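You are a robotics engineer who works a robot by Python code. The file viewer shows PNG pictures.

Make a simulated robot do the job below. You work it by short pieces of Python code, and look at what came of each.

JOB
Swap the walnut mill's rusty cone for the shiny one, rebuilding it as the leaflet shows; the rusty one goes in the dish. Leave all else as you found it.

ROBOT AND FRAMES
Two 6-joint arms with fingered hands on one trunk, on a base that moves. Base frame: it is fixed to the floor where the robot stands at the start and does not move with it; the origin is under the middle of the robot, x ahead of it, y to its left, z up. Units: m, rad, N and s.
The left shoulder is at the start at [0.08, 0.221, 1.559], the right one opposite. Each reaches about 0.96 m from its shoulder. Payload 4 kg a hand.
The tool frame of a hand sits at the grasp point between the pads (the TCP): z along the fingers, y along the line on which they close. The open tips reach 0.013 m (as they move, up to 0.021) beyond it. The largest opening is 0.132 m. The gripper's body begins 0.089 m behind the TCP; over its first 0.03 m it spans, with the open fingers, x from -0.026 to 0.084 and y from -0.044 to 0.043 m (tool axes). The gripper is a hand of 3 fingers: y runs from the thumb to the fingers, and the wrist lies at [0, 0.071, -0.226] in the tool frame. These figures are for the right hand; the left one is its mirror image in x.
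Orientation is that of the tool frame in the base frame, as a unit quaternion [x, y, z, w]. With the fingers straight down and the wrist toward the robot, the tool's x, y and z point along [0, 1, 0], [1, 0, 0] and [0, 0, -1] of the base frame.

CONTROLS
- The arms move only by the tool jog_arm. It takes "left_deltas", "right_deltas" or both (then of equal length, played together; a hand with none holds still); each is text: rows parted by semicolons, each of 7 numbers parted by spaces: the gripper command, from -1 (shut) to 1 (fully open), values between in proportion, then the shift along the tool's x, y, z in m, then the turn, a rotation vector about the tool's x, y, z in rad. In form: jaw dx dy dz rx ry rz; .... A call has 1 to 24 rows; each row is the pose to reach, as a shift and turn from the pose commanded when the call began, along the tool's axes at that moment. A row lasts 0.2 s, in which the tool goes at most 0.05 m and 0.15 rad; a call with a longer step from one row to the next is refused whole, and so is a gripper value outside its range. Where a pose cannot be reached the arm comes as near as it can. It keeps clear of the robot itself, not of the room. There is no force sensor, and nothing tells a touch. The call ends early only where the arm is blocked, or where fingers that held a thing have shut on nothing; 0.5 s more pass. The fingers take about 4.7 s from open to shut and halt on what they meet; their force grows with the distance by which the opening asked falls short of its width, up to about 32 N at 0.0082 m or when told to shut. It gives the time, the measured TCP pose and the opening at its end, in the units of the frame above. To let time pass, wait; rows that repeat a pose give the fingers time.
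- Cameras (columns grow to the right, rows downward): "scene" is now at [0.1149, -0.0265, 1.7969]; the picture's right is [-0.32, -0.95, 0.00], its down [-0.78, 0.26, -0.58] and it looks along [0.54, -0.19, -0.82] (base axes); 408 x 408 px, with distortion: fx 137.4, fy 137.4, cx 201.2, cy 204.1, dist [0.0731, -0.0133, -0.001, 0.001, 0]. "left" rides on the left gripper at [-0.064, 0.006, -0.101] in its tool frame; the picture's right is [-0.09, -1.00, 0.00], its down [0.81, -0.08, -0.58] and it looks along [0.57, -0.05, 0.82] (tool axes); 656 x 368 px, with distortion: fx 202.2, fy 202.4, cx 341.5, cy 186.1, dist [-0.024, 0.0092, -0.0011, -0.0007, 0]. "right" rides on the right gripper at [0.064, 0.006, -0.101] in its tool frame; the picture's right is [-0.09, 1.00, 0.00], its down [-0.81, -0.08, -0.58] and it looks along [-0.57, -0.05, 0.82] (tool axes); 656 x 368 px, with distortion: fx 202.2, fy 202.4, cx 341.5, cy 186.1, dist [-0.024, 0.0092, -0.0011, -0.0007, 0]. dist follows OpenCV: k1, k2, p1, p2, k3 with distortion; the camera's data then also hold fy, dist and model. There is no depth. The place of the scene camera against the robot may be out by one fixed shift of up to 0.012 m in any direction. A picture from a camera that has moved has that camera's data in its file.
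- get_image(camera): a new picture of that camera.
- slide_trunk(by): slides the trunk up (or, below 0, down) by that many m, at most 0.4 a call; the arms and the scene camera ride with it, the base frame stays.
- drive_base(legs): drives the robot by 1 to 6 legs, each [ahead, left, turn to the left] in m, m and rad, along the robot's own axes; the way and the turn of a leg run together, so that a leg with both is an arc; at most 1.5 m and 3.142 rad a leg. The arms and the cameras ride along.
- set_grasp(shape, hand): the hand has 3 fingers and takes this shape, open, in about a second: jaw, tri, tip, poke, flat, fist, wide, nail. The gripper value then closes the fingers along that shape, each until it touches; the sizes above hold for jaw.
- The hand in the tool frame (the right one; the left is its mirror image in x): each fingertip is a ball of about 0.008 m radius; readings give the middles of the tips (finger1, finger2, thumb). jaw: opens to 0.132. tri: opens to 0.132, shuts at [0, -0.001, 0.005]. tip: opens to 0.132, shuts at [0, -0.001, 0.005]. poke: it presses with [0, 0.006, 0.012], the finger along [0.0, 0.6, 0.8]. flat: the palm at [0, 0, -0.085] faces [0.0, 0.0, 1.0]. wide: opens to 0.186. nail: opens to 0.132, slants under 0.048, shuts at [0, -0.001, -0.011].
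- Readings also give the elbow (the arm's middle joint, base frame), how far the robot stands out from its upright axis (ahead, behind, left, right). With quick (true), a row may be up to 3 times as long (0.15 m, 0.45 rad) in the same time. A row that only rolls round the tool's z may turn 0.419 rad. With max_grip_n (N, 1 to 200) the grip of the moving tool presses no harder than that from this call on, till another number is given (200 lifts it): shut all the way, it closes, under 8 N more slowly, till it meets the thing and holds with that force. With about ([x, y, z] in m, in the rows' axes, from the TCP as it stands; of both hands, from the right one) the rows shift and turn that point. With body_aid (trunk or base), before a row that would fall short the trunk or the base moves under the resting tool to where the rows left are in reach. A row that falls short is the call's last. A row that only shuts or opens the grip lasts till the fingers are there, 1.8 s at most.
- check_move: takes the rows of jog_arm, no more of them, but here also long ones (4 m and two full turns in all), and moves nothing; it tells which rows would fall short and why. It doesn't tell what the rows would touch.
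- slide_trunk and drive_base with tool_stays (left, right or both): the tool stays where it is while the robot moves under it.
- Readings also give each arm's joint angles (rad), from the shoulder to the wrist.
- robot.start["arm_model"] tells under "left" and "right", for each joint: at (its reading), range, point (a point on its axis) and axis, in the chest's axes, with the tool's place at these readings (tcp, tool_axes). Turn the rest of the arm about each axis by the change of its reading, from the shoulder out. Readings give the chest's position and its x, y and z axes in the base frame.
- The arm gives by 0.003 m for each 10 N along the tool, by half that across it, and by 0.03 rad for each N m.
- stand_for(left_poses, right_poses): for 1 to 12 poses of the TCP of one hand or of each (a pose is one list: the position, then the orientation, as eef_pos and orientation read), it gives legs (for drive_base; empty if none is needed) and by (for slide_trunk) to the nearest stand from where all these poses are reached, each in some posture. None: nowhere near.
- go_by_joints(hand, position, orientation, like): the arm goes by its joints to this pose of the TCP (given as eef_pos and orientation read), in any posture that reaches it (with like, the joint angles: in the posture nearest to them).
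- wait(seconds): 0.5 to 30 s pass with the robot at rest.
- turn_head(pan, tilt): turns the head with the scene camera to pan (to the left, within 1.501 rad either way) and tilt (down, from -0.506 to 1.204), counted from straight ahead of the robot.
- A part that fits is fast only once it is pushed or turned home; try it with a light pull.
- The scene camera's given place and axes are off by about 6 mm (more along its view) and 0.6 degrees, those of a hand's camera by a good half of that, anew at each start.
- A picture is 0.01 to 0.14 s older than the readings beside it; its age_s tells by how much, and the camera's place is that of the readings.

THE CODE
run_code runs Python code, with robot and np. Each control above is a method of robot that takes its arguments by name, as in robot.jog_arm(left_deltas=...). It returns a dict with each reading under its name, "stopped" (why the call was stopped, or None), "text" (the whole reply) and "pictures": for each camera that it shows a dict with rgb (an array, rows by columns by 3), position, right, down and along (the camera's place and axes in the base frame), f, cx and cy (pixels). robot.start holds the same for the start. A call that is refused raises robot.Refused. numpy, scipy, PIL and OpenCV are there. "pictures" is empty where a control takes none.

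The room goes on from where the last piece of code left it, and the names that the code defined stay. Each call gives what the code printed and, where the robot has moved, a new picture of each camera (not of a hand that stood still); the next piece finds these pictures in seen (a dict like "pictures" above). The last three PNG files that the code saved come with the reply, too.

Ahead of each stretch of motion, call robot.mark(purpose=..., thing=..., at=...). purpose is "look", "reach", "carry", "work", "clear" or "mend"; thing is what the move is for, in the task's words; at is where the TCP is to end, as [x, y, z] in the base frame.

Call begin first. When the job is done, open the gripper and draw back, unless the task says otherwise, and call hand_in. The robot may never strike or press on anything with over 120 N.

Request:
begin()

```text
The code runs in /workdir/runs/start0.
t: 0.0
left_eef_pos: [0.6015, 0.2214, 0.9407]
left_orientation: [0.707, 0.707, 0.0, 0.0]
left_grip_width: 0.1319
left_shape: jaw
left_fingertips: [[-0.0119, 0.0743, 0.0051], [0.0123, 0.0738, 0.0044], [-0.0004, -0.075, 0.0043]]
left_joint angles: [0.0, 0.677, 0.0, 0.646, 0.0, -2.019, 0.0]
left_elbow: [0.3433, 0.2204, 1.2888]
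right_eef_pos: [0.6006, -0.2211, 0.9422]
right_orientation: [0.707, 0.707, -0.001, -0.001]
right_grip_width: 0.1319
right_shape: jaw
right_fingertips: [[0.0118, 0.0739, 0.0049], [-0.0125, 0.0733, 0.005], [-0.0009, -0.0748, 0.0039]]
right_joint angles: [0.0, 0.677, 0.0, 0.648, 0.0, -2.021, 0.0]
right_elbow: [0.3436, -0.2219, 1.2913]
trunk travel left (down, up): [-0.811, 0.029]
robot x, y, heading: [0.0035, 0.001, -0.001]
stands out: [0.726, 0.29, 0.292, 0.293]
chest position: [0.0061, -0.0001, 1.5599]
chest axes: [[1.0, 0.0, -0.0036], [0.0, 1.0, 0.0], [0.0036, 0.0, 1.0]]
head pan, tilt: [-0.326, 0.955]
at 0 s; pictures: scene, right, left
```

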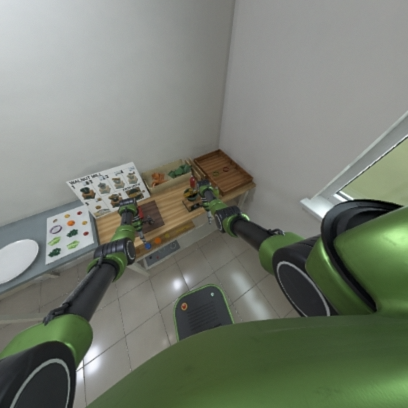

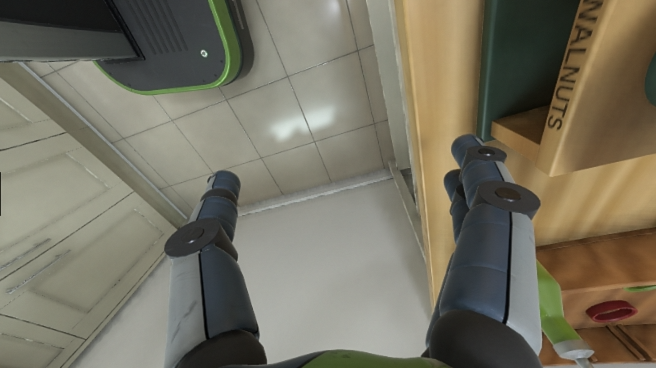

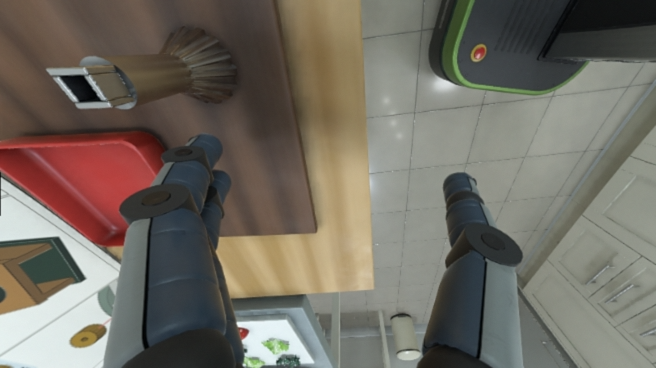

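```python
from PIL import Image
import cv2, json
print(robot.start.keys())
for k,v in robot.start.items():
    if k not in('pictures','text'): print(k,v)
P=robot.start['pictures']
for c in P:
    print(c,{k:v for k,v in P[c].items() if k!='rgb'})
def up(rgb,box,s,name):
    im=Image.fromarray(rgb).crop(box); im=im.resize((int(im.width*s),int(im.height*s)),Image.LANCZOS); im.save(name)
up(P['scene']['rgb'],(50,130,270,290),6,'a.png')
up(P['left']['rgb'],(0,0,656,368),2,'b.png')
up(P['right']['rgb'],(0,0,656,368),2,'c.png')
```

```text
dict_keys(['stopped', 'text', 't', 'left_eef_pos', 'left_orientation', 'left_grip_width', 'left_shape', 'left_fingertips', 'left_joint angles', 'left_elbow', 'right_eef_pos', 'right_orientation', 'right_grip_width', 'right_shape', 'right_fingertips', 'right_joint angles', 'right_elbow', 'trunk travel left (down, up)', 'robot x, y, heading', 'stands out', 'chest position', 'chest axes', 'head pan, tilt', 'pictures', 'arm_model'])
stopped None
t 0.0
left_eef_pos [0.6015, 0.2214, 0.9407]
left_orientation [0.707, 0.707, 0.0, 0.0]
left_grip_width 0.1319
left_shape jaw
left_fingertips [[-0.0119, 0.0743, 0.0051], [0.0123, 0.0738, 0.0044], [-0.0004, -0.075, 0.0043]]
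left_joint angles [0.0, 0.677, 0.0, 0.646, 0.0, -2.019, 0.0]
left_elbow [0.3433, 0.2204, 1.2888]
right_eef_pos [0.6006, -0.2211, 0.9422]
right_orientation [0.707, 0.707, -0.001, -0.001]
right_grip_width 0.1319
right_shape jaw
right_fingertips [[0.0118, 0.0739, 0.0049], [-0.0125, 0.0733, 0.005], [-0.0009, -0.0748, 0.0039]]
right_joint angles [0.0, 0.677, 0.0, 0.648, 0.0, -2.021, 0.0]
right_elbow [0.3436, -0.2219, 1.2913]
trunk travel left (down, up) [-0.811, 0.029]
robot x, y, heading [0.0035, 0.001, -0.001]
stands out [0.726, 0.29, 0.292, 0.293]
chest position [0.0061, -0.0001, 1.5599]
chest axes [[1.0, 0.0, -0.0036], [0.0, 1.0, 0.0], [0.0036, 0.0, 1.0]]
head pan, tilt [-0.326, 0.955]
arm_model {'left': {'at': [0.0, 0.67789, 0.0, 0.64542, 0.0, -2.01917, 0.0], 'range': [[-1.8675, 1.8675], [-1.15192, 2.16421], [0.0, 0.0], [0.03491, 2.56563], [-2.86234, 2.86234], [-2.00713, 2.00713], [-3.00197, 3.00197]], 'point': [[0.074, 0.2209, 0.104], [0.0744, 0.2209, 0.0004], [0.1453, 0.2209, -0.087], [0.3401, 0.2209, -0.2669], [0.4371, 0.2209, -0.3302], [0.6628, 0.2209, -0.3863], [0.6181, 0.2209, -0.4402]], 'axis': [[-0.0036, 0.0, 1.0], [0.0, -1.0, 0.0], [0.0, 0.0, 0.0], [0.0, -1.0, 0.0], [-0.9704, 0.0, 0.2415], [0.0, -1.0, 0.0], [0.6382, 0.0, 0.7699]], 'slides': [False, False, False, False, False, False, False], 'tcp': [0.5935, 0.2209, -0.6124], 'tool_axes': [[0.0, 1.0, 0.0], [1.0, 0.0, 0.0059], [0.0059, 0.0, -1.0]]}, 'right': {'at': [0.0, 0.67771, 0.0, 0.64769, 0.0, -2.02109, 0.0], 'range': [[-1.8675, 1.8675], [-1.15192, 2.16421], [0.0, 0.0], [0.03491, 2.56563], [-2.86234, 2.86234], [-2.00713, 2.00713], [-3.00197, 3.00197]], 'point': [[0.074, -0.2208, 0.104], [0.0744, -0.2208, 0.0004], [0.1453, -0.2208, -0.087], [0.34, -0.2208, -0.267], [0.4372, -0.2208, -0.33], [0.663, -0.2208, -0.3857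], [0.6183, -0.2208, -0.4396]], 'axis': [[0.0036, 0.0, -1.0], [0.0, -1.0, 0.0], [0.0, 0.0, 0.0], [0.0, -1.0, 0.0], [0.9709, 0.0, -0.2395], [0.0, -1.0, 0.0001], [-0.6382, 0.0, -0.7698]], 'slides': [False, False, False, False, False, False, False], 'tcp': [0.5936, -0.2208, -0.6118], 'tool_axes': [[0.0, 1.0, -0.0001], [1.0, 0.0, 0.0059], [0.0059, -0.0001, -1.0]]}}
scene {'position': array([ 0.1149, -0.0265,  1.7969]), 'right': array([-0.3201, -0.9474,  0.0011]), 'down': array([-0.775 ,  0.2611, -0.5754]), 'along': array([ 0.5449, -0.1851, -0.8179]), 'f': 137.4, 'cx': 201.2, 'cy': 204.1, 'fy': 137.4, 'dist': array([ 0.0731, -0.0133, -0.001 ,  0.001 ,  0.    ]), 'model': 'radial', 'age_s': 0.099}
right {'position': array([ 0.607 , -0.1561,  1.0418]), 'right': array([ 9.959e-01, -9.110e-02, -4.000e-04]), 'down': array([-0.0743, -0.8149,  0.5748]), 'along': array([-0.0526, -0.5724, -0.8183]), 'f': 202.2, 'cx': 341.5, 'cy': 186.1, 'fy': 202.4, 'dist': array([-0.024 ,  0.0092, -0.0011, -0.0007,  0.    ]), 'model': 'radial', 'age_s': 0.094}
left {'position': array([0.6071, 0.1559, 1.0435]), 'right': array([-0.9955, -0.095 ,  0.0022]), 'down': array([-0.0764,  0.8142,  0.5754]), 'along': array([-0.0564,  0.5727, -0.8178]), 'f': 202.2, 'cx': 341.5, 'cy': 186.1, 'fy': 202.4, 'dist': array([-0.024 ,  0.0092, -0.0011, -0.0007,  0.    ]), 'model': 'radial', 'age_s': 0.102}
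at 0 s; pictures: a.png, b.png, c.png
```

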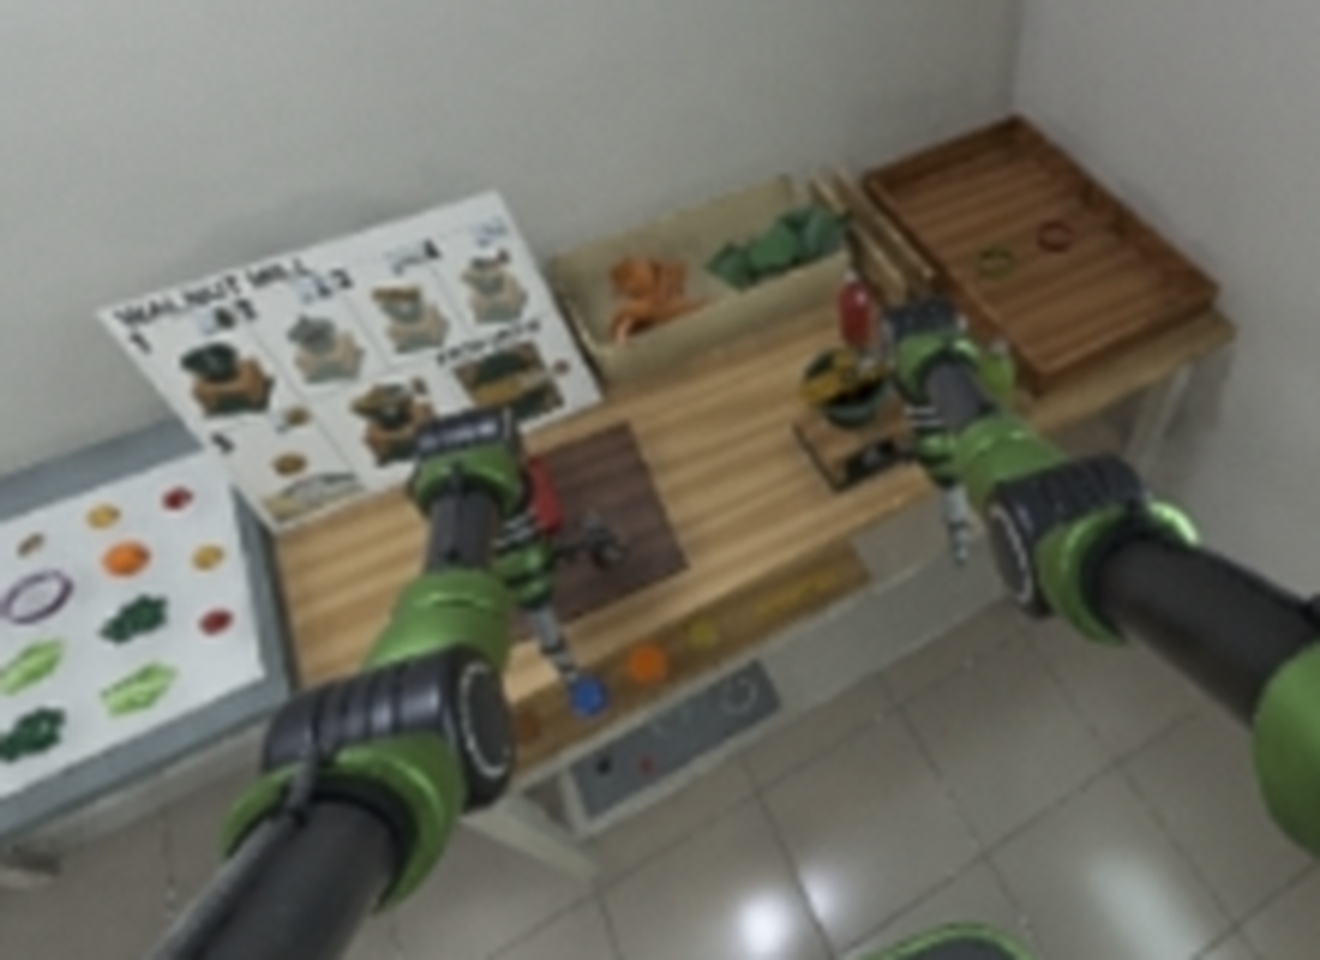

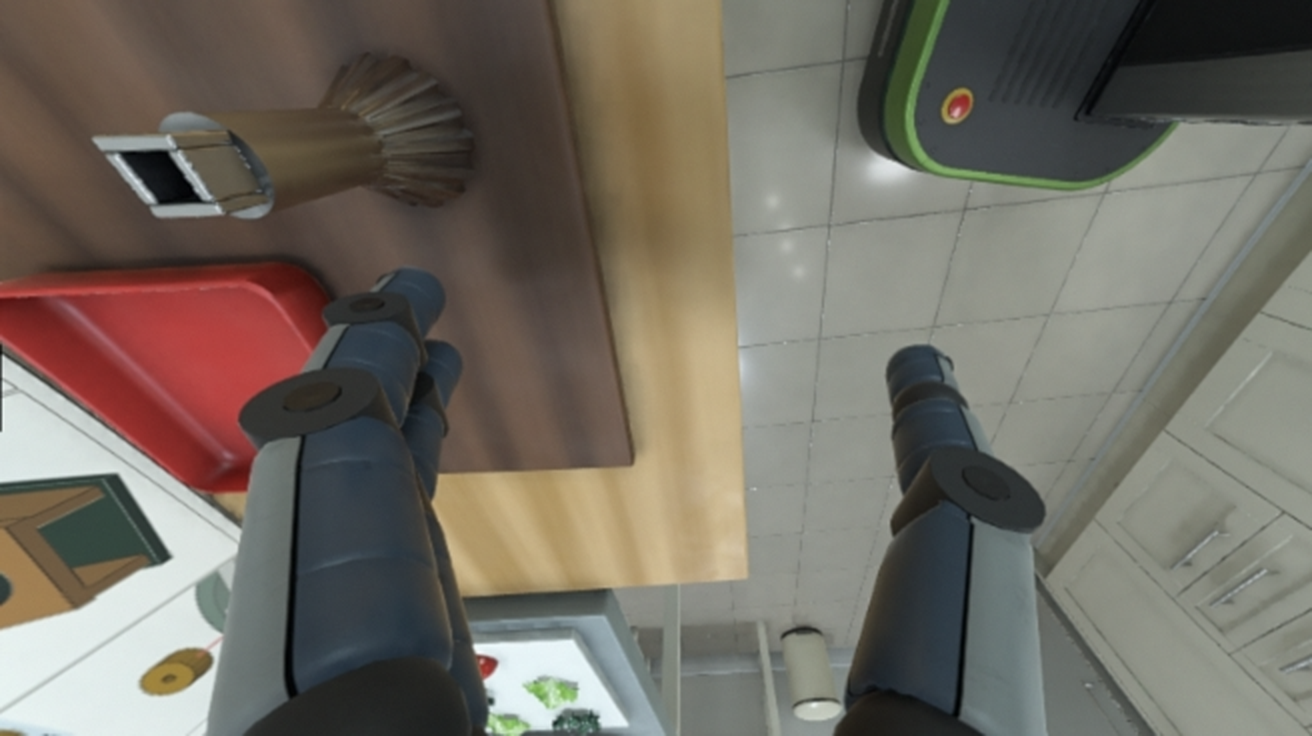

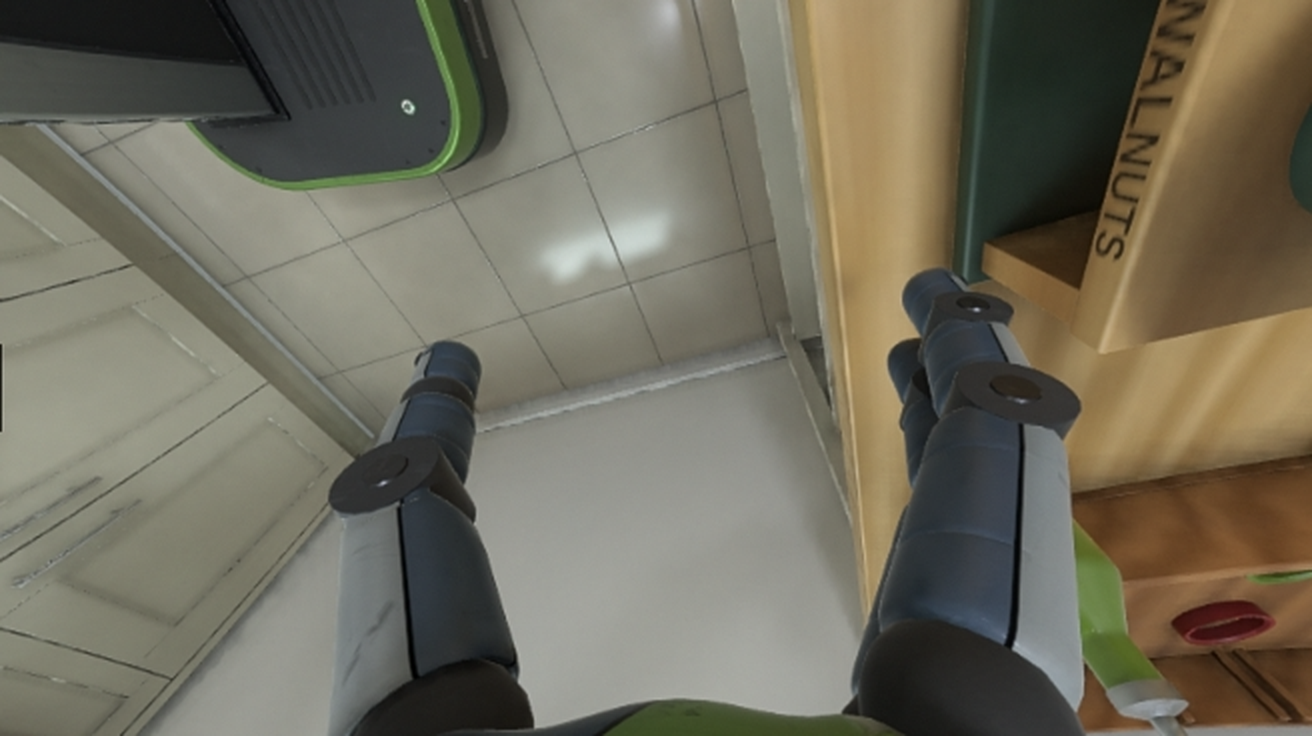

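```python
from scipy.spatial.transform import Rotation as Rot, Slerp
np.set_printoptions(precision=4,suppress=True)
def K(p): return np.array([[p['f'],0,p['cx']],[0,p.get('fy',p['f']),p['cy']],[0,0,1.]])
def Rc(p): return np.array([p['right'],p['down'],p['along']]).T
def ray(p,u,v):
    x=cv2.undistortPointsIter(np.array([[[u,v]]],float),K(p),np.array(p['dist'],float),None,None,(3,100,1e-10))[0,0]
    d=Rc(p)@np.array([x[0],x[1],1]); return np.array(p['position']),d/np.linalg.norm(d)
def onz(p,u,v,z):
    o,d=ray(p,u,v); return o+d*(z-o[2])/d[2]
def proj(p,X):
    X=np.atleast_2d(X).astype(float); Xc=(X-np.array(p['position']))@Rc(p)
    uv,_=cv2.projectPoints(Xc,np.zeros(3),np.zeros(3),K(p),np.array(p['dist'],float)); return uv[:,0]
def tri(*obs):
    A=np.zeros((3,3));b=np.zeros(3);rs=[]
    for p,u,v in obs:
        o,d=ray(p,u,v);M=np.eye(3)-np.outer(d,d);A+=M;b+=M@o;rs.append((o,M))
    X=np.linalg.solve(A,b); return X,[round(float(np.linalg.norm(M@(X-o))),4) for o,M in rs]
S0,L0,R0=P['scene'],P['left'],P['right']
def s(u,v): return (S0,50+(u+.5)/6-.5,130+(v+.5)/6-.5)
def h(p,u,v,k=2): return (p,(u+.5)/k-.5,(v+.5)/k-.5)
print('cone top',tri(s(590,535),h(L0,160,177)))
print('cone base',tri(s(608,550),h(L0,395,130)))
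print('red ring',tri(s(1057,235),h(R0,1222,622)))
print('tomato',tri(s(215,622),h(L0,480,665)))
print('lettuce',tri(s(138,690),h(L0,551,692)))
print('brass on leaflet',tri(s(290,463),h(L0,175,672)))
ims=[robot.get_image(camera='scene') for i in range(8)]
print(ims[0].keys())
av=np.mean([i['pictures']['scene']['rgb'].astype(float) for i in ims],0).astype(np.uint8)
up(av,(160,160,240,230),14,'a.png')
up(av,(60,155,170,245),12,'b.png')
```

```text
cone top (array([0.6312, 0.1584, 1.0225]), [0.0031, 0.0031])
cone base (array([0.7552, 0.1882, 0.7939]), [0.0028, 0.0028])
red ring (array([ 1.0658, -0.6048,  0.8703]), [0.0033, 0.0033])
tomato (array([0.7397, 0.5818, 0.9017]), [0.0063, 0.0063])
lettuce (array([0.6839, 0.6468, 0.8997]), [0.0075, 0.0075])
brass on leaflet (array([0.9055, 0.4984, 0.9404]), [0.0028, 0.0028])
dict_keys(['stopped', 'text', 'taken', 'pictures'])
at 0 s; pictures: a.png, b.png
```

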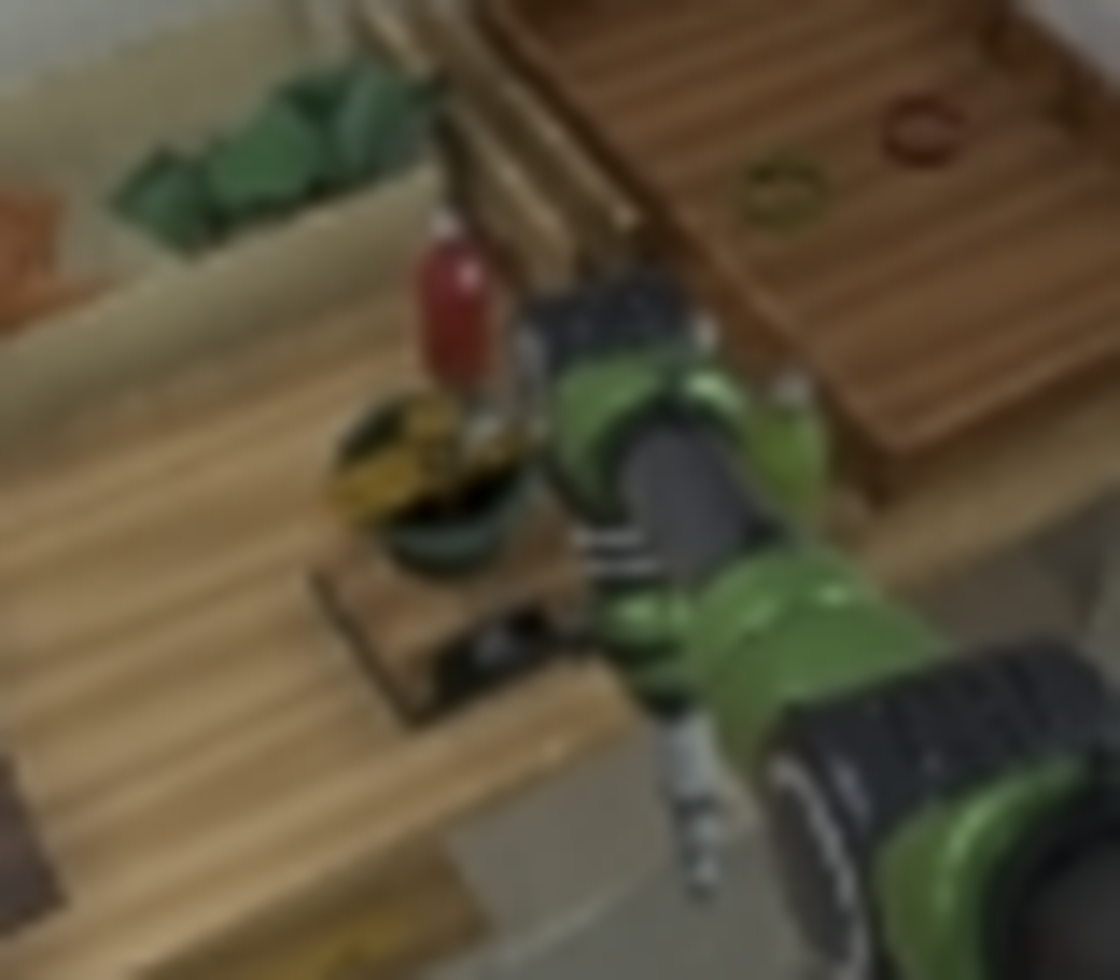

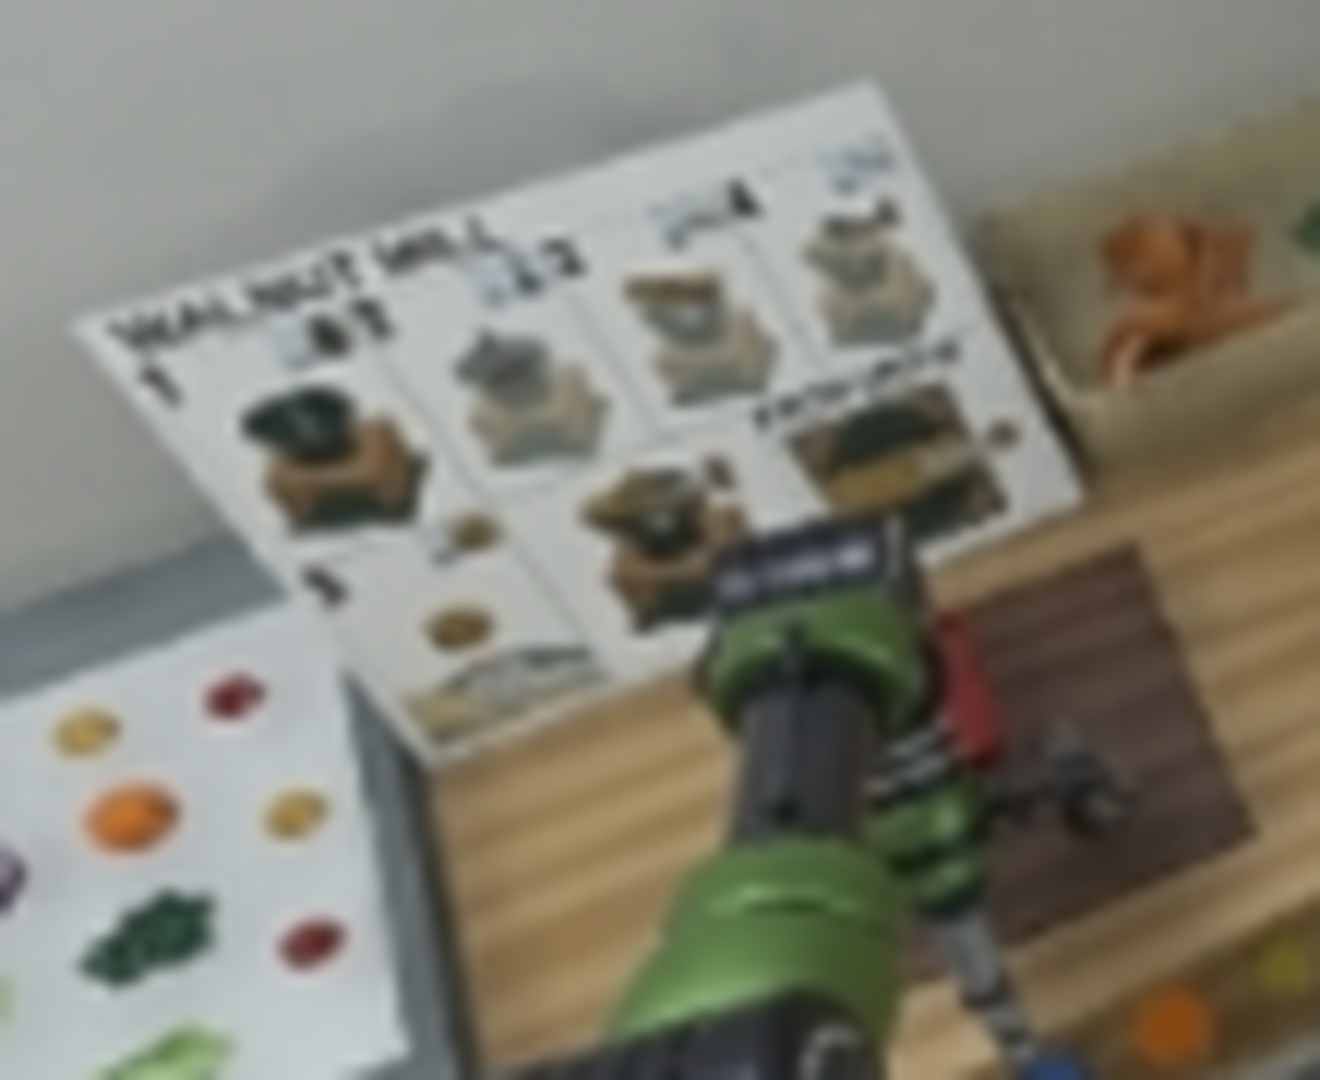

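```python
for z in (0.80,0.82,0.84,0.86,0.88):
    print('z',z)
    print(' edge L',onz(*h(L0,722,2),z),onz(*h(L0,747,578),z),' R',onz(*h(R0,803,2),z),onz(*h(R0,865,615),z),' S',onz(*s(530,692),z),onz(*s(920,500),z))
    print(' left edge L',onz(*h(L0,470,594),z),'S',onz(*s(275,540),z),onz(*s(298,680),z))
    print(' mat L',onz(*h(L0,633,464),z),onz(*h(L0,553,2),z),'S',onz(*s(688,567),z),onz(*s(628,422),z))
    print(' cone L',onz(*h(L0,395,130),z),'S',onz(*s(608,550),z))
    print(' mill R',onz(*h(R0,953,280),z),'S',onz(*s(836,492),z),onz(*s(795,425),z))
    print(' leaflet',onz(*s(275,532),z),onz(*s(603,398),z))
```

```text
z 0.8
 edge L [0.5923 0.1216 0.8   ] [0.4893 0.6091 0.8   ]  R [ 0.6634 -0.1283  0.8   ] [ 0.79   -0.7268  0.8   ]  S [0.5833 0.2967 0.8   ] [ 0.6877 -0.2366  0.8   ]
 left edge L [0.8176 0.6786 0.8   ] S [0.9045 0.5936 0.8   ] [0.6896 0.5507 0.8   ]
 mat L [0.6251 0.4279 0.8   ] [0.6682 0.1288 0.8   ] S [0.6882 0.0908 0.8   ] [0.9573 0.1333 0.8   ]
 cone L [0.7547 0.1868 0.8   ] S [0.7482 0.1874 0.8   ]
 mill R [ 0.7685 -0.2694  0.8   ] S [ 0.7385 -0.1277  0.8   ] [ 0.8727 -0.1015  0.8   ]
 leaflet [0.9176 0.5947 0.8   ] [1.0154 0.1627 0.8   ]
z 0.82
 edge L [0.5935 0.1244 0.82  ] [0.499  0.5719 0.82  ]  R [ 0.6587 -0.1306  0.82  ] [ 0.7749 -0.6796  0.82  ]  S [0.5739 0.2902 0.82  ] [ 0.6762 -0.2324  0.82  ]
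 left edge L [0.8003 0.6357 0.82  ] S [0.8887 0.5812 0.82  ] [0.6781 0.5391 0.82  ]
 mat L [0.6236 0.4056 0.82  ] [0.6631 0.1311 0.82  ] S [0.6767 0.0884 0.82  ] [0.9404 0.1301 0.82  ]
 cone L [0.7426 0.1842 0.82  ] S [0.7355 0.1831 0.82  ]
 mill R [ 0.7552 -0.26    0.82  ] S [ 0.726  -0.1257  0.82  ] [ 0.8575 -0.1     0.82  ]
 leaflet [0.9015 0.5823 0.82  ] [0.9973 0.1589 0.82  ]
z 0.84
 edge L [0.5947 0.1272 0.84  ] [0.5086 0.5347 0.84  ]  R [ 0.6541 -0.1329  0.84  ] [ 0.7597 -0.6324  0.84  ]  S [0.5645 0.2837 0.84  ] [ 0.6647 -0.2282  0.84  ]
 left edge L [0.783  0.5928 0.84  ] S [0.8728 0.5687 0.84  ] [0.6665 0.5276 0.84  ]
 mat L [0.6221 0.3832 0.84  ] [0.6581 0.1333 0.84  ] S [0.6652 0.0861 0.84  ] [0.9235 0.1269 0.84  ]
 cone L [0.7304 0.1817 0.84  ] S [0.7227 0.1788 0.84  ]
 mill R [ 0.7418 -0.2506  0.84  ] S [ 0.7135 -0.1236  0.84  ] [ 0.8423 -0.0985  0.84  ]
 leaflet [0.8854 0.5698 0.84  ] [0.9792 0.1551 0.84  ]
z 0.86
 edge L [0.5959 0.13   0.86  ] [0.5183 0.4975 0.86  ]  R [ 0.6494 -0.1352  0.86  ] [ 0.7446 -0.5852  0.86  ]  S [0.5551 0.2772 0.86  ] [ 0.6533 -0.224   0.86  ]
 left edge L [0.7657 0.5498 0.86  ] S [0.857  0.5563 0.86  ] [0.655 0.516 0.86 ]
 mat L [0.6207 0.3609 0.86  ] [0.6531 0.1355 0.86  ] S [0.6537 0.0837 0.86  ] [0.9066 0.1237 0.86  ]
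 cone L [0.7183 0.1792 0.86  ] S [0.71   0.1745 0.86  ]
 mill R [ 0.7284 -0.2413  0.86  ] S [ 0.701  -0.1216  0.86  ] [ 0.8271 -0.097   0.86  ]
 leaflet [0.8693 0.5573 0.86  ] [0.9612 0.1513 0.86  ]
z 0.88
 edge L [0.5971 0.1328 0.88  ] [0.528  0.4602 0.88  ]  R [ 0.6447 -0.1375  0.88  ] [ 0.7295 -0.538   0.88  ]  S [0.5457 0.2708 0.88  ] [ 0.6418 -0.2198  0.88  ]
 left edge L [0.7484 0.5069 0.88  ] S [0.8411 0.5439 0.88  ] [0.6435 0.5044 0.88  ]
 mat L [0.6192 0.3386 0.88  ] [0.6481 0.1377 0.88  ] S [0.6422 0.0814 0.88  ] [0.8897 0.1205 0.88  ]
 cone L [0.7062 0.1766 0.88  ] S [0.6973 0.1702 0.88  ]
 mill R [ 0.7151 -0.2319  0.88  ] S [ 0.6885 -0.1196  0.88  ] [ 0.8119 -0.0955  0.88  ]
 leaflet [0.8532 0.5449 0.88  ] [0.9431 0.1475 0.88  ]
at 0 s; pictures: none, as the robot has not moved
```

```python
from scipy.optimize import least_squares
AM=robot.start['arm_model']
ST=dict(robot.start)
def fk(hand,q,st=None,pts=False):
    st=st or ST; m=AM[hand]; R=np.eye(3); t=np.zeros(3); js=[]
    for i in range(7):
        a=np.array(m['axis'][i]); p=np.array(m['point'][i]); js.append(R@p+t)
        if np.linalg.norm(a)<.5: continue
        Ri=Rot.from_rotvec(a/np.linalg.norm(a)*(q[i]-m['at'][i])).as_matrix()
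        t=t+R@(p-Ri@p); R=R@Ri
    C=np.array(st['chest axes']).T; c=np.array(st['chest position'])
    p=C@(R@np.array(m['tcp'])+t)+c; Rt=C@R@np.array(m['tool_axes']).T
    return (p,Rt,[C@j+c for j in js]) if pts else (p,Rt)
IDX=[0,1,3,4,5,6]
def ik(hand,p,R,q0=None,st=None):
    st=st or ST
    q0=np.array(st[hand+'_joint angles'] if q0 is None else q0,float); rg=np.array(AM[hand]['range'])[IDX]
    def f(x):
        q=np.zeros(7);q[IDX]=x;pp,RR=fk(hand,q,st)
        return np.r_[pp-p,0.2*Rot.from_matrix(RR@R.T).as_rotvec()]
    r=least_squares(f,np.clip(q0[IDX],rg[:,0]+1e-4,rg[:,1]-1e-4),bounds=(rg[:,0],rg[:,1]))
    q=np.zeros(7);q[IDX]=r.x; return q,float(np.linalg.norm(r.fun))
RD=np.array([[0,1,0],[1,0,0],[0,0,-1.]]).T
def Rz(d): return Rot.from_euler('z',d,degrees=True).as_matrix()
def Ry(d): return Rot.from_euler('y',d,degrees=True).as_matrix()
def Rx(d): return Rot.from_euler('x',d,degrees=True).as_matrix()
def down(yaw): return Rz(yaw)@RD   # yaw = heading of tool y
def pose(hand,st=None):
    st=st or ST; return np.array(st[hand+'_eef_pos']),Rot.from_quat(st[hand+'_orientation']).as_matrix()
print(fk('left',ST['left_joint angles']))
# leaflet plane
A=onz(*s(275,532),0.865);B=onz(*s(603,398),0.865)
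for z in (1.0,1.05,1.1,1.15):
    a=onz(*s(97,308),z);b=onz(*s(495,191),z);print(z,a,b,np.linalg.norm(a-b),np.linalg.norm(a-A),np.linalg.norm(b-B))
for z in (0.95,1.0,1.05,1.1):
    print(z,'nut',onz(S0,190.4,191.4,z),'red',onz(S0,192.3,182,z))
for hand,p in (('right',[0.78,-0.17,1.05]),('right',[0.78,-0.17,1.15]),('left',[0.78,-0.17,1.05]),('left',[0.715,0.178,0.96])):
    print(hand,p)
    for sg in (1,-1):
        q=None
        for y in range(0,211,30):
            q,e=ik(hand,np.array(p),down(sg*y),q); print('  ',sg*y,q.round(2),round(e,4))
```

```text
(array([0.5971, 0.2208, 0.945 ]), array([[ 0.    ,  1.    ,  0.0022],
       [ 1.    ,  0.    ,  0.    ],
       [ 0.    ,  0.0022, -1.    ]]))
1.0 [1.1757 0.6973 1.    ] [1.2755 0.2236 1.    ] 0.48414979797537877 0.36750588671342027 0.35388069432089203
1.05 [1.1092 0.6519 1.05  ] [1.2027 0.2079 1.05  ] 0.45377272444197564 0.3213002716154814 0.31313063213609627
1.1 [1.0426 0.6065 1.1   ] [1.1298 0.1922 1.1   ] 0.4233956509085725 0.2989854720877102 0.294902448638039
1.15 [0.976  0.5611 1.15  ] [1.057  0.1765 1.15  ] 0.39301857737516954 0.30583642802485705 0.3032845695140395
0.95 nut [ 0.8253 -0.1758  0.95  ] red [ 0.9201 -0.2199  0.95  ]
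1.0 nut [ 0.7834 -0.1669  1.    ] red [ 0.8726 -0.2085  1.    ]
1.05 nut [ 0.7414 -0.1581  1.05  ] red [ 0.825  -0.1971  1.05  ]
1.1 nut [ 0.6995 -0.1493  1.1   ] red [ 0.7775 -0.1857  1.1   ]
right [0.78, -0.17, 1.05]
   0 [-0.07  1.1   0.    0.21  0.04 -1.76  0.06] 0.0663
   30 [-0.11  1.1   0.    0.21 -0.27 -1.72 -0.39] 0.0626
   60 [-0.15  1.09  0.    0.21 -0.53 -1.58 -0.82] 0.0494
   90 [-0.17  1.08  0.    0.21 -0.69 -1.36 -1.22] 0.0295
   120 [-0.17  1.07  0.    0.21 -0.74 -1.1  -1.64] 0.007
   150 [-0.14  1.15  0.    0.03 -0.64 -0.74 -2.1 ] 0.0102
   180 [-0.08  1.14  0.    0.03 -0.1  -0.55 -2.99] 0.0194
   210 [-0.17  1.12  0.    0.03 -0.35 -0.48 -3.  ] 0.0854
   0 [-0.07  1.1   0.    0.21  0.04 -1.76  0.06] 0.0663
   -30 [-0.02  1.1   0.    0.21  0.35 -1.69  0.52] 0.0598
   -60 [ 0.01  1.09  0.    0.21  0.58 -1.52  0.93] 0.0444
   -90 [ 0.02  1.07  0.    0.21  0.72 -1.29  1.33] 0.0232
   -120 [ 0.02  1.07  0.    0.21  0.72 -1.02  1.77] 0.001
   -150 [-0.02  1.14  0.    0.03  0.54 -0.67  2.3 ] 0.0141
   -180 [-0.04  1.14  0.    0.03  0.16 -0.54  3.  ] 0.0302
   -210 [ 0.04  1.1   0.    0.03  0.43 -0.44  3.  ] 0.1073
right [0.78, -0.17, 1.15]
   0 [-0.07  1.23  0.    0.21  0.05 -1.96  0.07] 0.0469
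   30 [-0.11  1.23  0.    0.21 -0.28 -1.92 -0.44] 0.043
   60 [-0.15  1.22  0.    0.21 -0.54 -1.76 -0.91] 0.0291
   90 [-0.17  1.21  0.    0.21 -0.68 -1.54 -1.33] 0.0082
   120 [-0.17  1.29  0.    0.03 -0.71 -1.2  -1.7 ] 0.0133
   150 [-0.14  1.29  0.    0.03 -0.53 -0.94 -2.25] 0.033
   180 [-0.08  1.3   0.    0.03 -0.09 -0.79 -3.  ] 0.0424
   210 [-0.17  1.27  0.    0.03 -0.29 -0.74 -3.  ] 0.1033
   0 [-0.07  1.23  0.    0.21  0.05 -1.96  0.07] 0.0469
   -30 [-0.02  1.23  0.    0.21  0.37 -1.88  0.58] 0.04
   -60 [ 0.01  1.22  0.    0.21  0.59 -1.71  1.03] 0.0238
   -90 [ 0.03  1.21  0.    0.21  0.7  -1.47  1.45] 0.0017
   -120 [ 0.02  1.29  0.    0.03  0.69 -1.13  1.84] 0.0194
   -150 [-0.02  1.29  0.    0.03  0.43 -0.88  2.44] 0.0369
   -180 [-0.04  1.29  0.    0.03  0.15 -0.78  3.  ] 0.051
   -210 [ 0.05  1.26  0.    0.03  0.36 -0.71  3.  ] 0.1263
left [0.78, -0.17, 1.05]
   0 [-0.47  1.12  0.    0.21  0.3  -1.51  0.42] 0.1252
   30 [-0.45  1.11  0.    0.21  0.56 -1.36  0.82] 0.1115
   60 [-0.44  1.09  0.    0.21  0.73 -1.13  1.2 ] 0.092
   90 [-0.44  1.08  0.    0.21  0.78 -0.86  1.61] 0.0712
   120 [-0.47  1.07  0.    0.21  0.62 -0.59  2.16] 0.0547
   150 [-0.5   1.07  0.    0.2   0.12 -0.43  3.  ] 0.0486
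   180 [-0.43  1.11  0.    0.03  0.42 -0.24  3.  ] 0.0987
   210 [-0.58  1.08  0.    0.21  2.36  0.85  1.51] 0.0701
   0 [-0.47  1.12  0.    0.21  0.3  -1.51  0.42] 0.1252
   -30 [-0.51  1.12  0.    0.21 -0.01 -1.56 -0.01] 0.13
   -60 [-0.55  1.12  0.    0.21 -0.32 -1.5  -0.44] 0.1247
   -90 [-0.57  1.11  0.    0.21 -0.57 -1.35 -0.84] 0.1106
   -120 [-0.58  1.09  0.    0.21 -0.74 -1.12 -1.22] 0.0908
   -150 [-0.58  1.08  0.    0.21 -0.78 -0.85 -1.63] 0.0701
   -180 [-0.55  1.07  0.    0.21 -0.6  -0.57 -2.2 ] 0.054
   -210 [-0.53  1.08  0.    0.19 -0.13 -0.42 -3.  ] 0.0495
left [0.715, 0.178, 0.96]
   0 [-0.06  0.97  0.    0.21  0.04 -1.68  0.05] 0.052
   30 [-0.01  0.96  0.    0.21  0.34 -1.62  0.47] 0.046
   60 [ 0.02  0.95  0.    0.21  0.58 -1.46  0.86] 0.0315
   90 [ 0.04  0.93  0.    0.21  0.74 -1.24  1.24] 0.0113
   120 [ 0.03  1.    0.    0.03  0.83 -0.89  1.57] 0.0083
   150 [-0.01  1.    0.    0.03  0.65 -0.58  2.16] 0.0256
   180 [-0.04  0.99  0.    0.03  0.16 -0.43  3.  ] 0.0364
   210 [ 0.05  0.94  0.    0.03  0.47 -0.31  3.  ] 0.099
   0 [-0.06  0.97  0.    0.21  0.04 -1.68  0.05] 0.052
   -30 [-0.11  0.96  0.    0.21 -0.26 -1.64 -0.37] 0.0484
   -60 [-0.15  0.95  0.    0.21 -0.52 -1.51 -0.77] 0.0359
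   -90 [-0.17  0.94  0.    0.21 -0.71 -1.3  -1.14] 0.0169
   -120 [-0.17  1.    0.    0.03 -0.83 -0.96 -1.46] 0.0029
   -150 [-0.14  1.    0.    0.03 -0.74 -0.66 -1.97] 0.022
   -180 [-0.08  1.    0.    0.03 -0.12 -0.44 -2.97] 0.0312
   -210 [-0.17  0.96  0.    0.03 -0.38 -0.35 -3.  ] 0.0816
at 0 s; pictures: none, as the robot has not moved
```

```python
def stand(x,y,hd,dz):
    st=dict(ST); st['chest position']=[x,y,1.56+dz]; st['chest axes']=Rz(hd).T.tolist(); return st
def yawrange(hand,p,st):
    out=[]
    for sg in (1,-1):
        m=1 if hand=='left' else -1
        q=np.array([0,0.7,0,1.0,0.7*sg*m,-1.5,1.5*sg*m]); ok=[]
        for y in range(0,181,15):
            qq,e=ik(hand,np.array(p),down(sg*y),q,st)
            if e<1e-3 and qq[3]>0.3: ok.append(sg*y)
        out.append((ok[0],ok[-1]) if ok else None)
    return out
for x,dz in ((0.12,0),(0.12,-0.1),(0.18,0),(0.18,-0.1),(0.24,0),(0.24,-0.1)):
    st=stand(x,0,0,dz);print(x,dz)
    for hand,xy in (('right',[0.76,-0.165]),('right',[0.75,0.0]),('right',[0.715,0.178]),('left',[0.76,-0.165]),('left',[0.715,0.178]),('left',[0.8,0.28])):
        print('  ',hand,xy,[yawrange(hand,xy+[z],st) for z in (0.87,1.03,1.17)])
```

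```text
0.12 0
   right [0.76, -0.165] [[(120, 180), (-105, -165)], [(60, 165), (-60, -165)], [(105, 165), (-90, -165)]]
   right [0.75, 0.0] [[(165, 180), (-120, -150)], [(75, 180), (-30, -150)], [(105, 180), (-75, -150)]]
   right [0.715, 0.178] [[None, None], [(135, 180), (-60, -135)], [(90, 180), (-15, -135)]]
   left [0.76, -0.165] [[None, None], [(90, 135), (-165, -180)], [(60, 135), (-120, -180)]]
   left [0.715, 0.178] [[(75, 165), (-75, -180)], [(75, 165), (-75, -165)], [(105, 165), (-105, -165)]]
   left [0.8, 0.28] [[(165, 180), (-150, -165)], [(60, 165), (-60, -165)], [(90, 165), (-75, -165)]]
0.12 -0.1
   right [0.76, -0.165] [[(60, 180), (-45, -165)], [(90, 165), (-75, -165)], [(120, 165), (-105, -150)]]
   right [0.75, 0.0] [[(105, 180), (-60, -150)], [(105, 180), (-60, -150)], [(135, 180), (-90, -135)]]
   right [0.715, 0.178] [[(165, 180), (-90, -135)], [(105, 180), (-30, -135)], [(135, 180), (-60, -120)]]
   left [0.76, -0.165] [[(135, 135), None], [(60, 135), (-135, -180)], [(45, 135), (-105, -180)]]
   left [0.715, 0.178] [[(45, 165), (-60, -165)], [(90, 165), (-105, -165)], [(120, 150), (-135, -165)]]
   left [0.8, 0.28] [[(90, 180), (-90, -165)], [(90, 165), (-75, -165)], [(105, 165), (-105, -165)]]
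0.18 0
   right [0.76, -0.165] [[(75, 180), (-60, -165)], [(75, 180), (-75, -165)], [(105, 165), (-105, -165)]]
   right [0.75, 0.0] [[(120, 180), (-75, -150)], [(90, 180), (-45, -135)], [(120, 180), (-75, -135)]]
   right [0.715, 0.178] [[None, (-120, -135)], [(105, 180), (-15, -120)], [(135, 180), (-45, -120)]]
   left [0.76, -0.165] [[None, None], [(45, 135), (-120, -180)], [(45, 135), (-120, -180)]]
   left [0.715, 0.178] [[(0, 165), (0, -180)], [(75, 165), (-90, -165)], [(105, 165), (-120, -165)]]
   left [0.8, 0.28] [[(105, 180), (-90, -165)], [(75, 180), (-60, -165)], [(105, 165), (-90, -165)]]
0.18 -0.1
   right [0.76, -0.165] [[(60, 180), (-45, -165)], [(105, 165), (-90, -165)], [(135, 165), (-120, -150)]]
   right [0.75, 0.0] [[(0, 180), (0, -150)], [(120, 180), (-75, -135)], [(150, 180), (-90, -135)]]
   right [0.715, 0.178] [[(135, 180), (-45, -120)], [(120, 180), (-30, -120)], [(150, 180), (-60, -120)]]
   left [0.76, -0.165] [[(75, 135), (-150, -180)], [(15, 135), (-90, -180)], [(60, 120), (-135, -180)]]
   left [0.715, 0.178] [[(60, 165), (-75, -165)], [(90, 165), (-105, -165)], [(135, 150), (-150, -165)]]
   left [0.8, 0.28] [[(0, 180), (0, -165)], [(105, 165), (-90, -165)], [(120, 165), (-105, -150)]]
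0.24 0
   right [0.76, -0.165] [[(0, 180), (0, -165)], [(90, 180), (-75, -165)], [(120, 165), (-105, -150)]]
   right [0.75, 0.0] [[(60, 180), (-15, -135)], [(105, 180), (-45, -135)], [(135, 180), (-75, -135)]]
   right [0.715, 0.178] [[(165, 180), (-75, -120)], [(105, 180), (-15, -120)], [(135, 180), (-45, -120)]]
   left [0.76, -0.165] [[(90, 135), (-180, -180)], [(0, 120), (0, -180)], [(45, 120), (-135, -180)]]
   left [0.715, 0.178] [[(15, 165), (-30, -180)], [(75, 165), (-90, -165)], [(105, 165), (-120, -165)]]
   left [0.8, 0.28] [[(45, 180), (-30, -165)], [(90, 180), (-75, -165)], [(120, 165), (-105, -150)]]
0.24 -0.1
   right [0.76, -0.165] [[(75, 180), (-60, -165)], [(105, 165), (-90, -150)], [(150, 165), (-135, -150)]]
   right [0.75, 0.0] [[(90, 180), (-30, -135)], [(120, 180), (-75, -135)], [(165, 180), (-105, -135)]]
   right [0.715, 0.178] [[(0, 180), (0, -120)], [(135, 180), (-45, -120)], [(165, 180), (-75, -120)]]
   left [0.76, -0.165] [[(30, 120), (-120, -180)], [(45, 120), (-120, -180)], [(75, 120), (-150, -180)]]
   left [0.715, 0.178] [[(75, 165), (-75, -180)], [(105, 165), (-120, -165)], [(150, 150), (-165, -165)]]
   left [0.8, 0.28] [[(75, 180), (-60, -165)], [(105, 165), (-90, -165)], [(135, 165), (-120, -150)]]
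at 0 s; pictures: none, as the robot has not moved
```

```python
from scipy.interpolate import PchipInterpolator
CMD={hd:list(pose(hd))+[1.0] for hd in ('left','right')}
LOG=[]
def gv(w): return float(np.clip(w/0.132*2-1,-1,1))
def dense(hand,wps,N=400):
    p0,R0_,g0=CMD[hand]; ps=[p0];Rs=[R0_];gs=[g0]
    for w in wps:
        ps.append(np.array(w[0],float) if w[0] is not None else ps[-1]); Rs.append(w[1] if len(w)>1 and w[1] is not None else Rs[-1]); gs.append(w[2] if len(w)>2 and w[2] is not None else gs[-1])
    rr=Rot.from_matrix(np.array(Rs))
    seg=[max(np.linalg.norm(ps[i+1]-ps[i])/0.05,(rr[i+1]*rr[i].inv()).magnitude()/0.15,1e-3) for i in range(len(wps))]
    t=np.r_[0,np.cumsum(seg)]; tt=np.linspace(0,t[-1],N)
    return PchipInterpolator(t,np.array(ps))(tt),Slerp(t,rr)(np.clip(tt,0,t[-1])),np.interp(tt,t,gs)
def rows_for(paths,v=0.04,w=0.135,n=None):
    D={hd:dense(hd,wps) for hd,wps in paths.items()}; C={}
    for hd,(p,r,g) in D.items():
        C[hd]=np.r_[0,np.cumsum(np.maximum(np.maximum(np.linalg.norm(np.diff(p,axis=0),axis=1)/v,(r[1:]*r[:-1].inv()).magnitude()/w),1e-9))]
    n=max([n or 1]+[int(np.ceil(c[-1]-1e-6)) for c in C.values()]); out={}
    for hd,(p,r,g) in D.items():
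        ii=np.clip(np.round(np.interp(np.linspace(0,C[hd][-1],n+1)[1:],C[hd],np.arange(len(p)))).astype(int),0,len(p)-1); ii[-1]=len(p)-1
        out[hd]=[(p[i],r[i].as_matrix(),g[i]) for i in ii]
    return out
def txt(hand,rows):
    p0,R0_,_=CMD[hand]
    return '; '.join(' '.join('%.5f'%x for x in np.r_[g,R0_.T@(p-p0),Rot.from_matrix(R0_.T@R).as_rotvec()]) for p,R,g in rows)
def upd(r):
    for k,v in r.items():
        if k not in('pictures',): ST[k]=v
def rep(hands=('left','right')):
    for hd in hands:
        p,R=pose(hd); print(hd,'pos',p,'err mm',((p-CMD[hd][0])*1000).round(1),'rot err deg',np.degrees(Rot.from_matrix(R@CMD[hd][1].T).as_rotvec()).round(2),'w',ST[hd+'_grip_width'],'q',ST[hd+'_joint angles'])
    print('t',ST['t'],'chest',ST['chest position'])
def play(rows,**kw):
    n=len(next(iter(rows.values()))); k=int(np.ceil(n/24)); b=np.linspace(0,n,k+1).astype(int)
    for i in range(k):
        a={hd+'_deltas':txt(hd,rs[b[i]:b[i+1]]) for hd,rs in rows.items()}
        r=robot.jog_arm(**a,**kw); upd(r); LOG.append(r)
        for hd,rs in rows.items(): CMD[hd]=list(rs[b[i+1]-1])
        if r['stopped']:
            print('STOPPED',r['stopped']); print(r['text']); break
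    rep(rows.keys()); return r
def move(v=0.04,w=0.135,n=None,kw={},**paths): return play(rows_for(paths,v,w,n),**kw)
def check(v=0.04,w=0.135,**paths):
    rows=rows_for(paths,v,w)
    a={}
    for hd,rs in rows.items():
        if len(rs)>24: rs=[rs[i] for i in np.linspace(0,len(rs)-1,24).astype(int)]
        a[hd+'_deltas']=txt(hd,rs)
    r=robot.check_move(**a); print(len(rs),r['text'])
def sync(hd): CMD[hd]=list(pose(hd))+[CMD[hd][2]]
def lean(R,deg,heading=12): return Rz(heading)@Ry(-deg)@Rz(-heading)@R  # fingers lean ahead
def snap(cam,n=4):
    ps=[robot.get_image(camera=cam)['pictures'][cam] for i in range(n)]
    p=dict(ps[-1]); p['rgb']=np.mean([q['rgb'].astype(float) for q in ps],0).round().astype(np.uint8); return p
RLk=lean(down(-78),18); RRk=lean(down(102),12)
PL=[([0.60,0.25,1.01],lean(down(-15),5)),([0.715,0.36,1.05],RLk)]
PR=[([0.595,-0.22,1.04],lean(down(40),10)),([0.61,-0.21,1.12],lean(down(80),12)),([0.66,-0.19,1.14],RRk)]
check(left=PL,right=PR)
print(ik('right',np.array(PR[-1][0]),RRk,[0,.7,0,1,-.7,-1.5,-1.5],stand(0.2,0,0,0)))
```

```text
14 left hand would fall short: row 1, 2, 3, 4, 5, 6, 7, 8, 9, 10, 11 (row 1: joint 5 at its end (1 is at the shoulder); short by 0.029 m and 0.087 rad; another posture of the arm reaches the last pose; with body_aid the robot looks for a place from which the rows are in reach)
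right hand would fall short: row 1, 2, 3, 4, 5, 6, 7, 8, 9, 10, 11, 12, 13, 14 (row 1: joint 5 at its end (1 is at the shoulder); short by 0.018 m and 0.122 rad; another posture of the arm reaches the last pose; with body_aid the robot looks for a place from which the rows are in reach)
left fingertips at the last pose, as now bent (base frame): [[0.718, 0.285, 1.044], [0.74, 0.29, 1.052], [0.697, 0.433, 1.049]]
right fingertips at the last pose, as now bent (base frame): [[0.631, -0.12, 1.134], [0.654, -0.115, 1.139], [0.674, -0.263, 1.138]]
(array([-0.2713,  0.0049,  0.    ,  2.2064, -0.7698, -1.9336, -1.8221]), 2.47763280716005e-11)
at 0 s; pictures: scene
```

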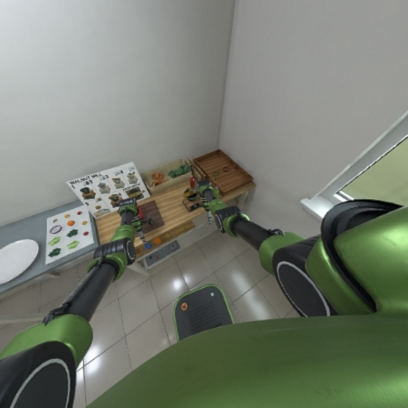

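```python
def simik(hand,wps,st=None,show=True):
    q=None;out=[]
    for p,R,g in rows_for({hand:wps})[hand]:
        q,e=ik(hand,p,R,q,st); out.append(np.r_[p,q[IDX],e])
    out=np.array(out)
    if show: print(out.round(3))
    return out
PL=[([0.60,0.235,0.97],lean(down(-8),20)),([0.64,0.29,1.03],lean(down(-45),27)),([0.72,0.36,1.05],lean(down(-78),20))]
PR=[([0.60,-0.22,0.97],lean(down(10),20)),([0.605,-0.22,1.06],lean(down(55),30)),([0.625,-0.21,1.12],lean(down(85),26)),([0.67,-0.19,1.135],lean(down(105),20))]
simik('left',PL);simik('right',PR)
check(left=PL,right=PR)
print(ik('right',np.array(PR[-1][0]),PR[-1][1],[0,.7,0,1,-.7,-1.5,-1.5],stand(0.2,0,0,0)))
```

```text
[[ 0.6    0.225  0.95  -0.011  0.57   0.856 -0.053 -2.007 -0.031  0.006]
 [ 0.6    0.229  0.96  -0.019  0.447  1.098 -0.105 -2.007 -0.07   0.004]
 [ 0.6    0.235  0.97  -0.024  0.358  1.272 -0.156 -1.987 -0.111  0.   ]
 [ 0.602  0.242  0.981 -0.032  0.344  1.322 -0.25  -1.988 -0.233  0.   ]
 [ 0.608  0.252  0.995 -0.033  0.339  1.36  -0.343 -1.976 -0.363  0.   ]
 [ 0.616  0.262  1.007 -0.029  0.339  1.388 -0.427 -1.948 -0.49   0.   ]
 [ 0.626  0.274  1.019 -0.021  0.342  1.408 -0.503 -1.9   -0.619  0.   ]
 [ 0.637  0.287  1.028 -0.009  0.344  1.419 -0.568 -1.834 -0.74   0.   ]
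 [ 0.648  0.299  1.034  0.008  0.368  1.396 -0.616 -1.779 -0.866  0.   ]
 [ 0.663  0.313  1.04   0.028  0.408  1.347 -0.657 -1.717 -0.995  0.   ]
 [ 0.68   0.328  1.045  0.05   0.458  1.28  -0.69  -1.641 -1.115  0.   ]
 [ 0.699  0.343  1.048  0.071  0.513  1.196 -0.716 -1.556 -1.221  0.   ]
 [ 0.72   0.36   1.05   0.093  0.58   1.087 -0.739 -1.455 -1.319  0.   ]]
[[ 0.6   -0.221  0.95  -0.     0.568  0.86  -0.025 -2.007 -0.066  0.006]
 [ 0.6   -0.22   0.96   0.002  0.443  1.11  -0.044 -2.007 -0.133  0.003]
 [ 0.6   -0.22   0.97   0.007  0.355  1.282 -0.056 -1.982 -0.2    0.   ]
 [ 0.6   -0.22   0.982 -0.011  0.328  1.355 -0.139 -1.981 -0.31   0.   ]
 [ 0.601 -0.22   0.996 -0.029  0.302  1.429 -0.218 -1.973 -0.424  0.   ]
 [ 0.601 -0.22   1.011 -0.044  0.278  1.501 -0.293 -1.957 -0.541  0.   ]
 [ 0.602 -0.22   1.027 -0.057  0.254  1.571 -0.36  -1.933 -0.658  0.   ]
 [ 0.603 -0.22   1.042 -0.067  0.233  1.636 -0.416 -1.9   -0.771  0.   ]
 [ 0.605 -0.22   1.057 -0.075  0.212  1.698 -0.465 -1.855 -0.887  0.   ]
 [ 0.607 -0.219  1.073 -0.086  0.215  1.734 -0.519 -1.835 -1.015  0.   ]
 [ 0.611 -0.217  1.09  -0.1    0.228  1.761 -0.571 -1.818 -1.145  0.   ]
 [ 0.616 -0.214  1.106 -0.115  0.245  1.779 -0.614 -1.79  -1.27   0.   ]
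 [ 0.623 -0.211  1.118 -0.13   0.262  1.785 -0.648 -1.748 -1.387  0.   ]
 [ 0.634 -0.206  1.126 -0.141  0.293  1.762 -0.666 -1.705 -1.504  0.   ]
 [ 0.65  -0.199  1.132 -0.153  0.341  1.708 -0.675 -1.656 -1.613  0.   ]
 [ 0.67  -0.19   1.135 -0.166  0.395  1.634 -0.68  -1.596 -1.711  0.   ]]
16 left hand would fall short: row 1, 2, 3, 4, 5, 6, 7, 8, 9, 10, 11, 12 (row 1: joint 5 at its end (1 is at the shoulder); short by 0.008 m and 0.087 rad; another posture of the arm reaches the last pose; with body_aid the robot looks for a place from which the rows are in reach)
right hand would fall short: row 1, 2, 3, 4, 5, 6, 7, 8, 9, 10, 11, 12, 13, 14, 15, 16 (row 1: joint 5 at its end (1 is at the shoulder); short by 0.008 m and 0.122 rad; another posture of the arm reaches the last pose; with body_aid the robot looks for a place from which the rows are in reach)
left fingertips at the last pose, as now bent (base frame): [[0.723, 0.285, 1.044], [0.745, 0.29, 1.052], [0.703, 0.433, 1.049]]
right fingertips at the last pose, as now bent (base frame): [[0.639, -0.121, 1.127], [0.661, -0.115, 1.135], [0.688, -0.262, 1.134]]
(array([-0.2692, -0.0783,  0.    ,  2.2468, -0.7341, -1.7629, -1.7359]), 5.839234307942065e-11)
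at 0 s; pictures: scene
```

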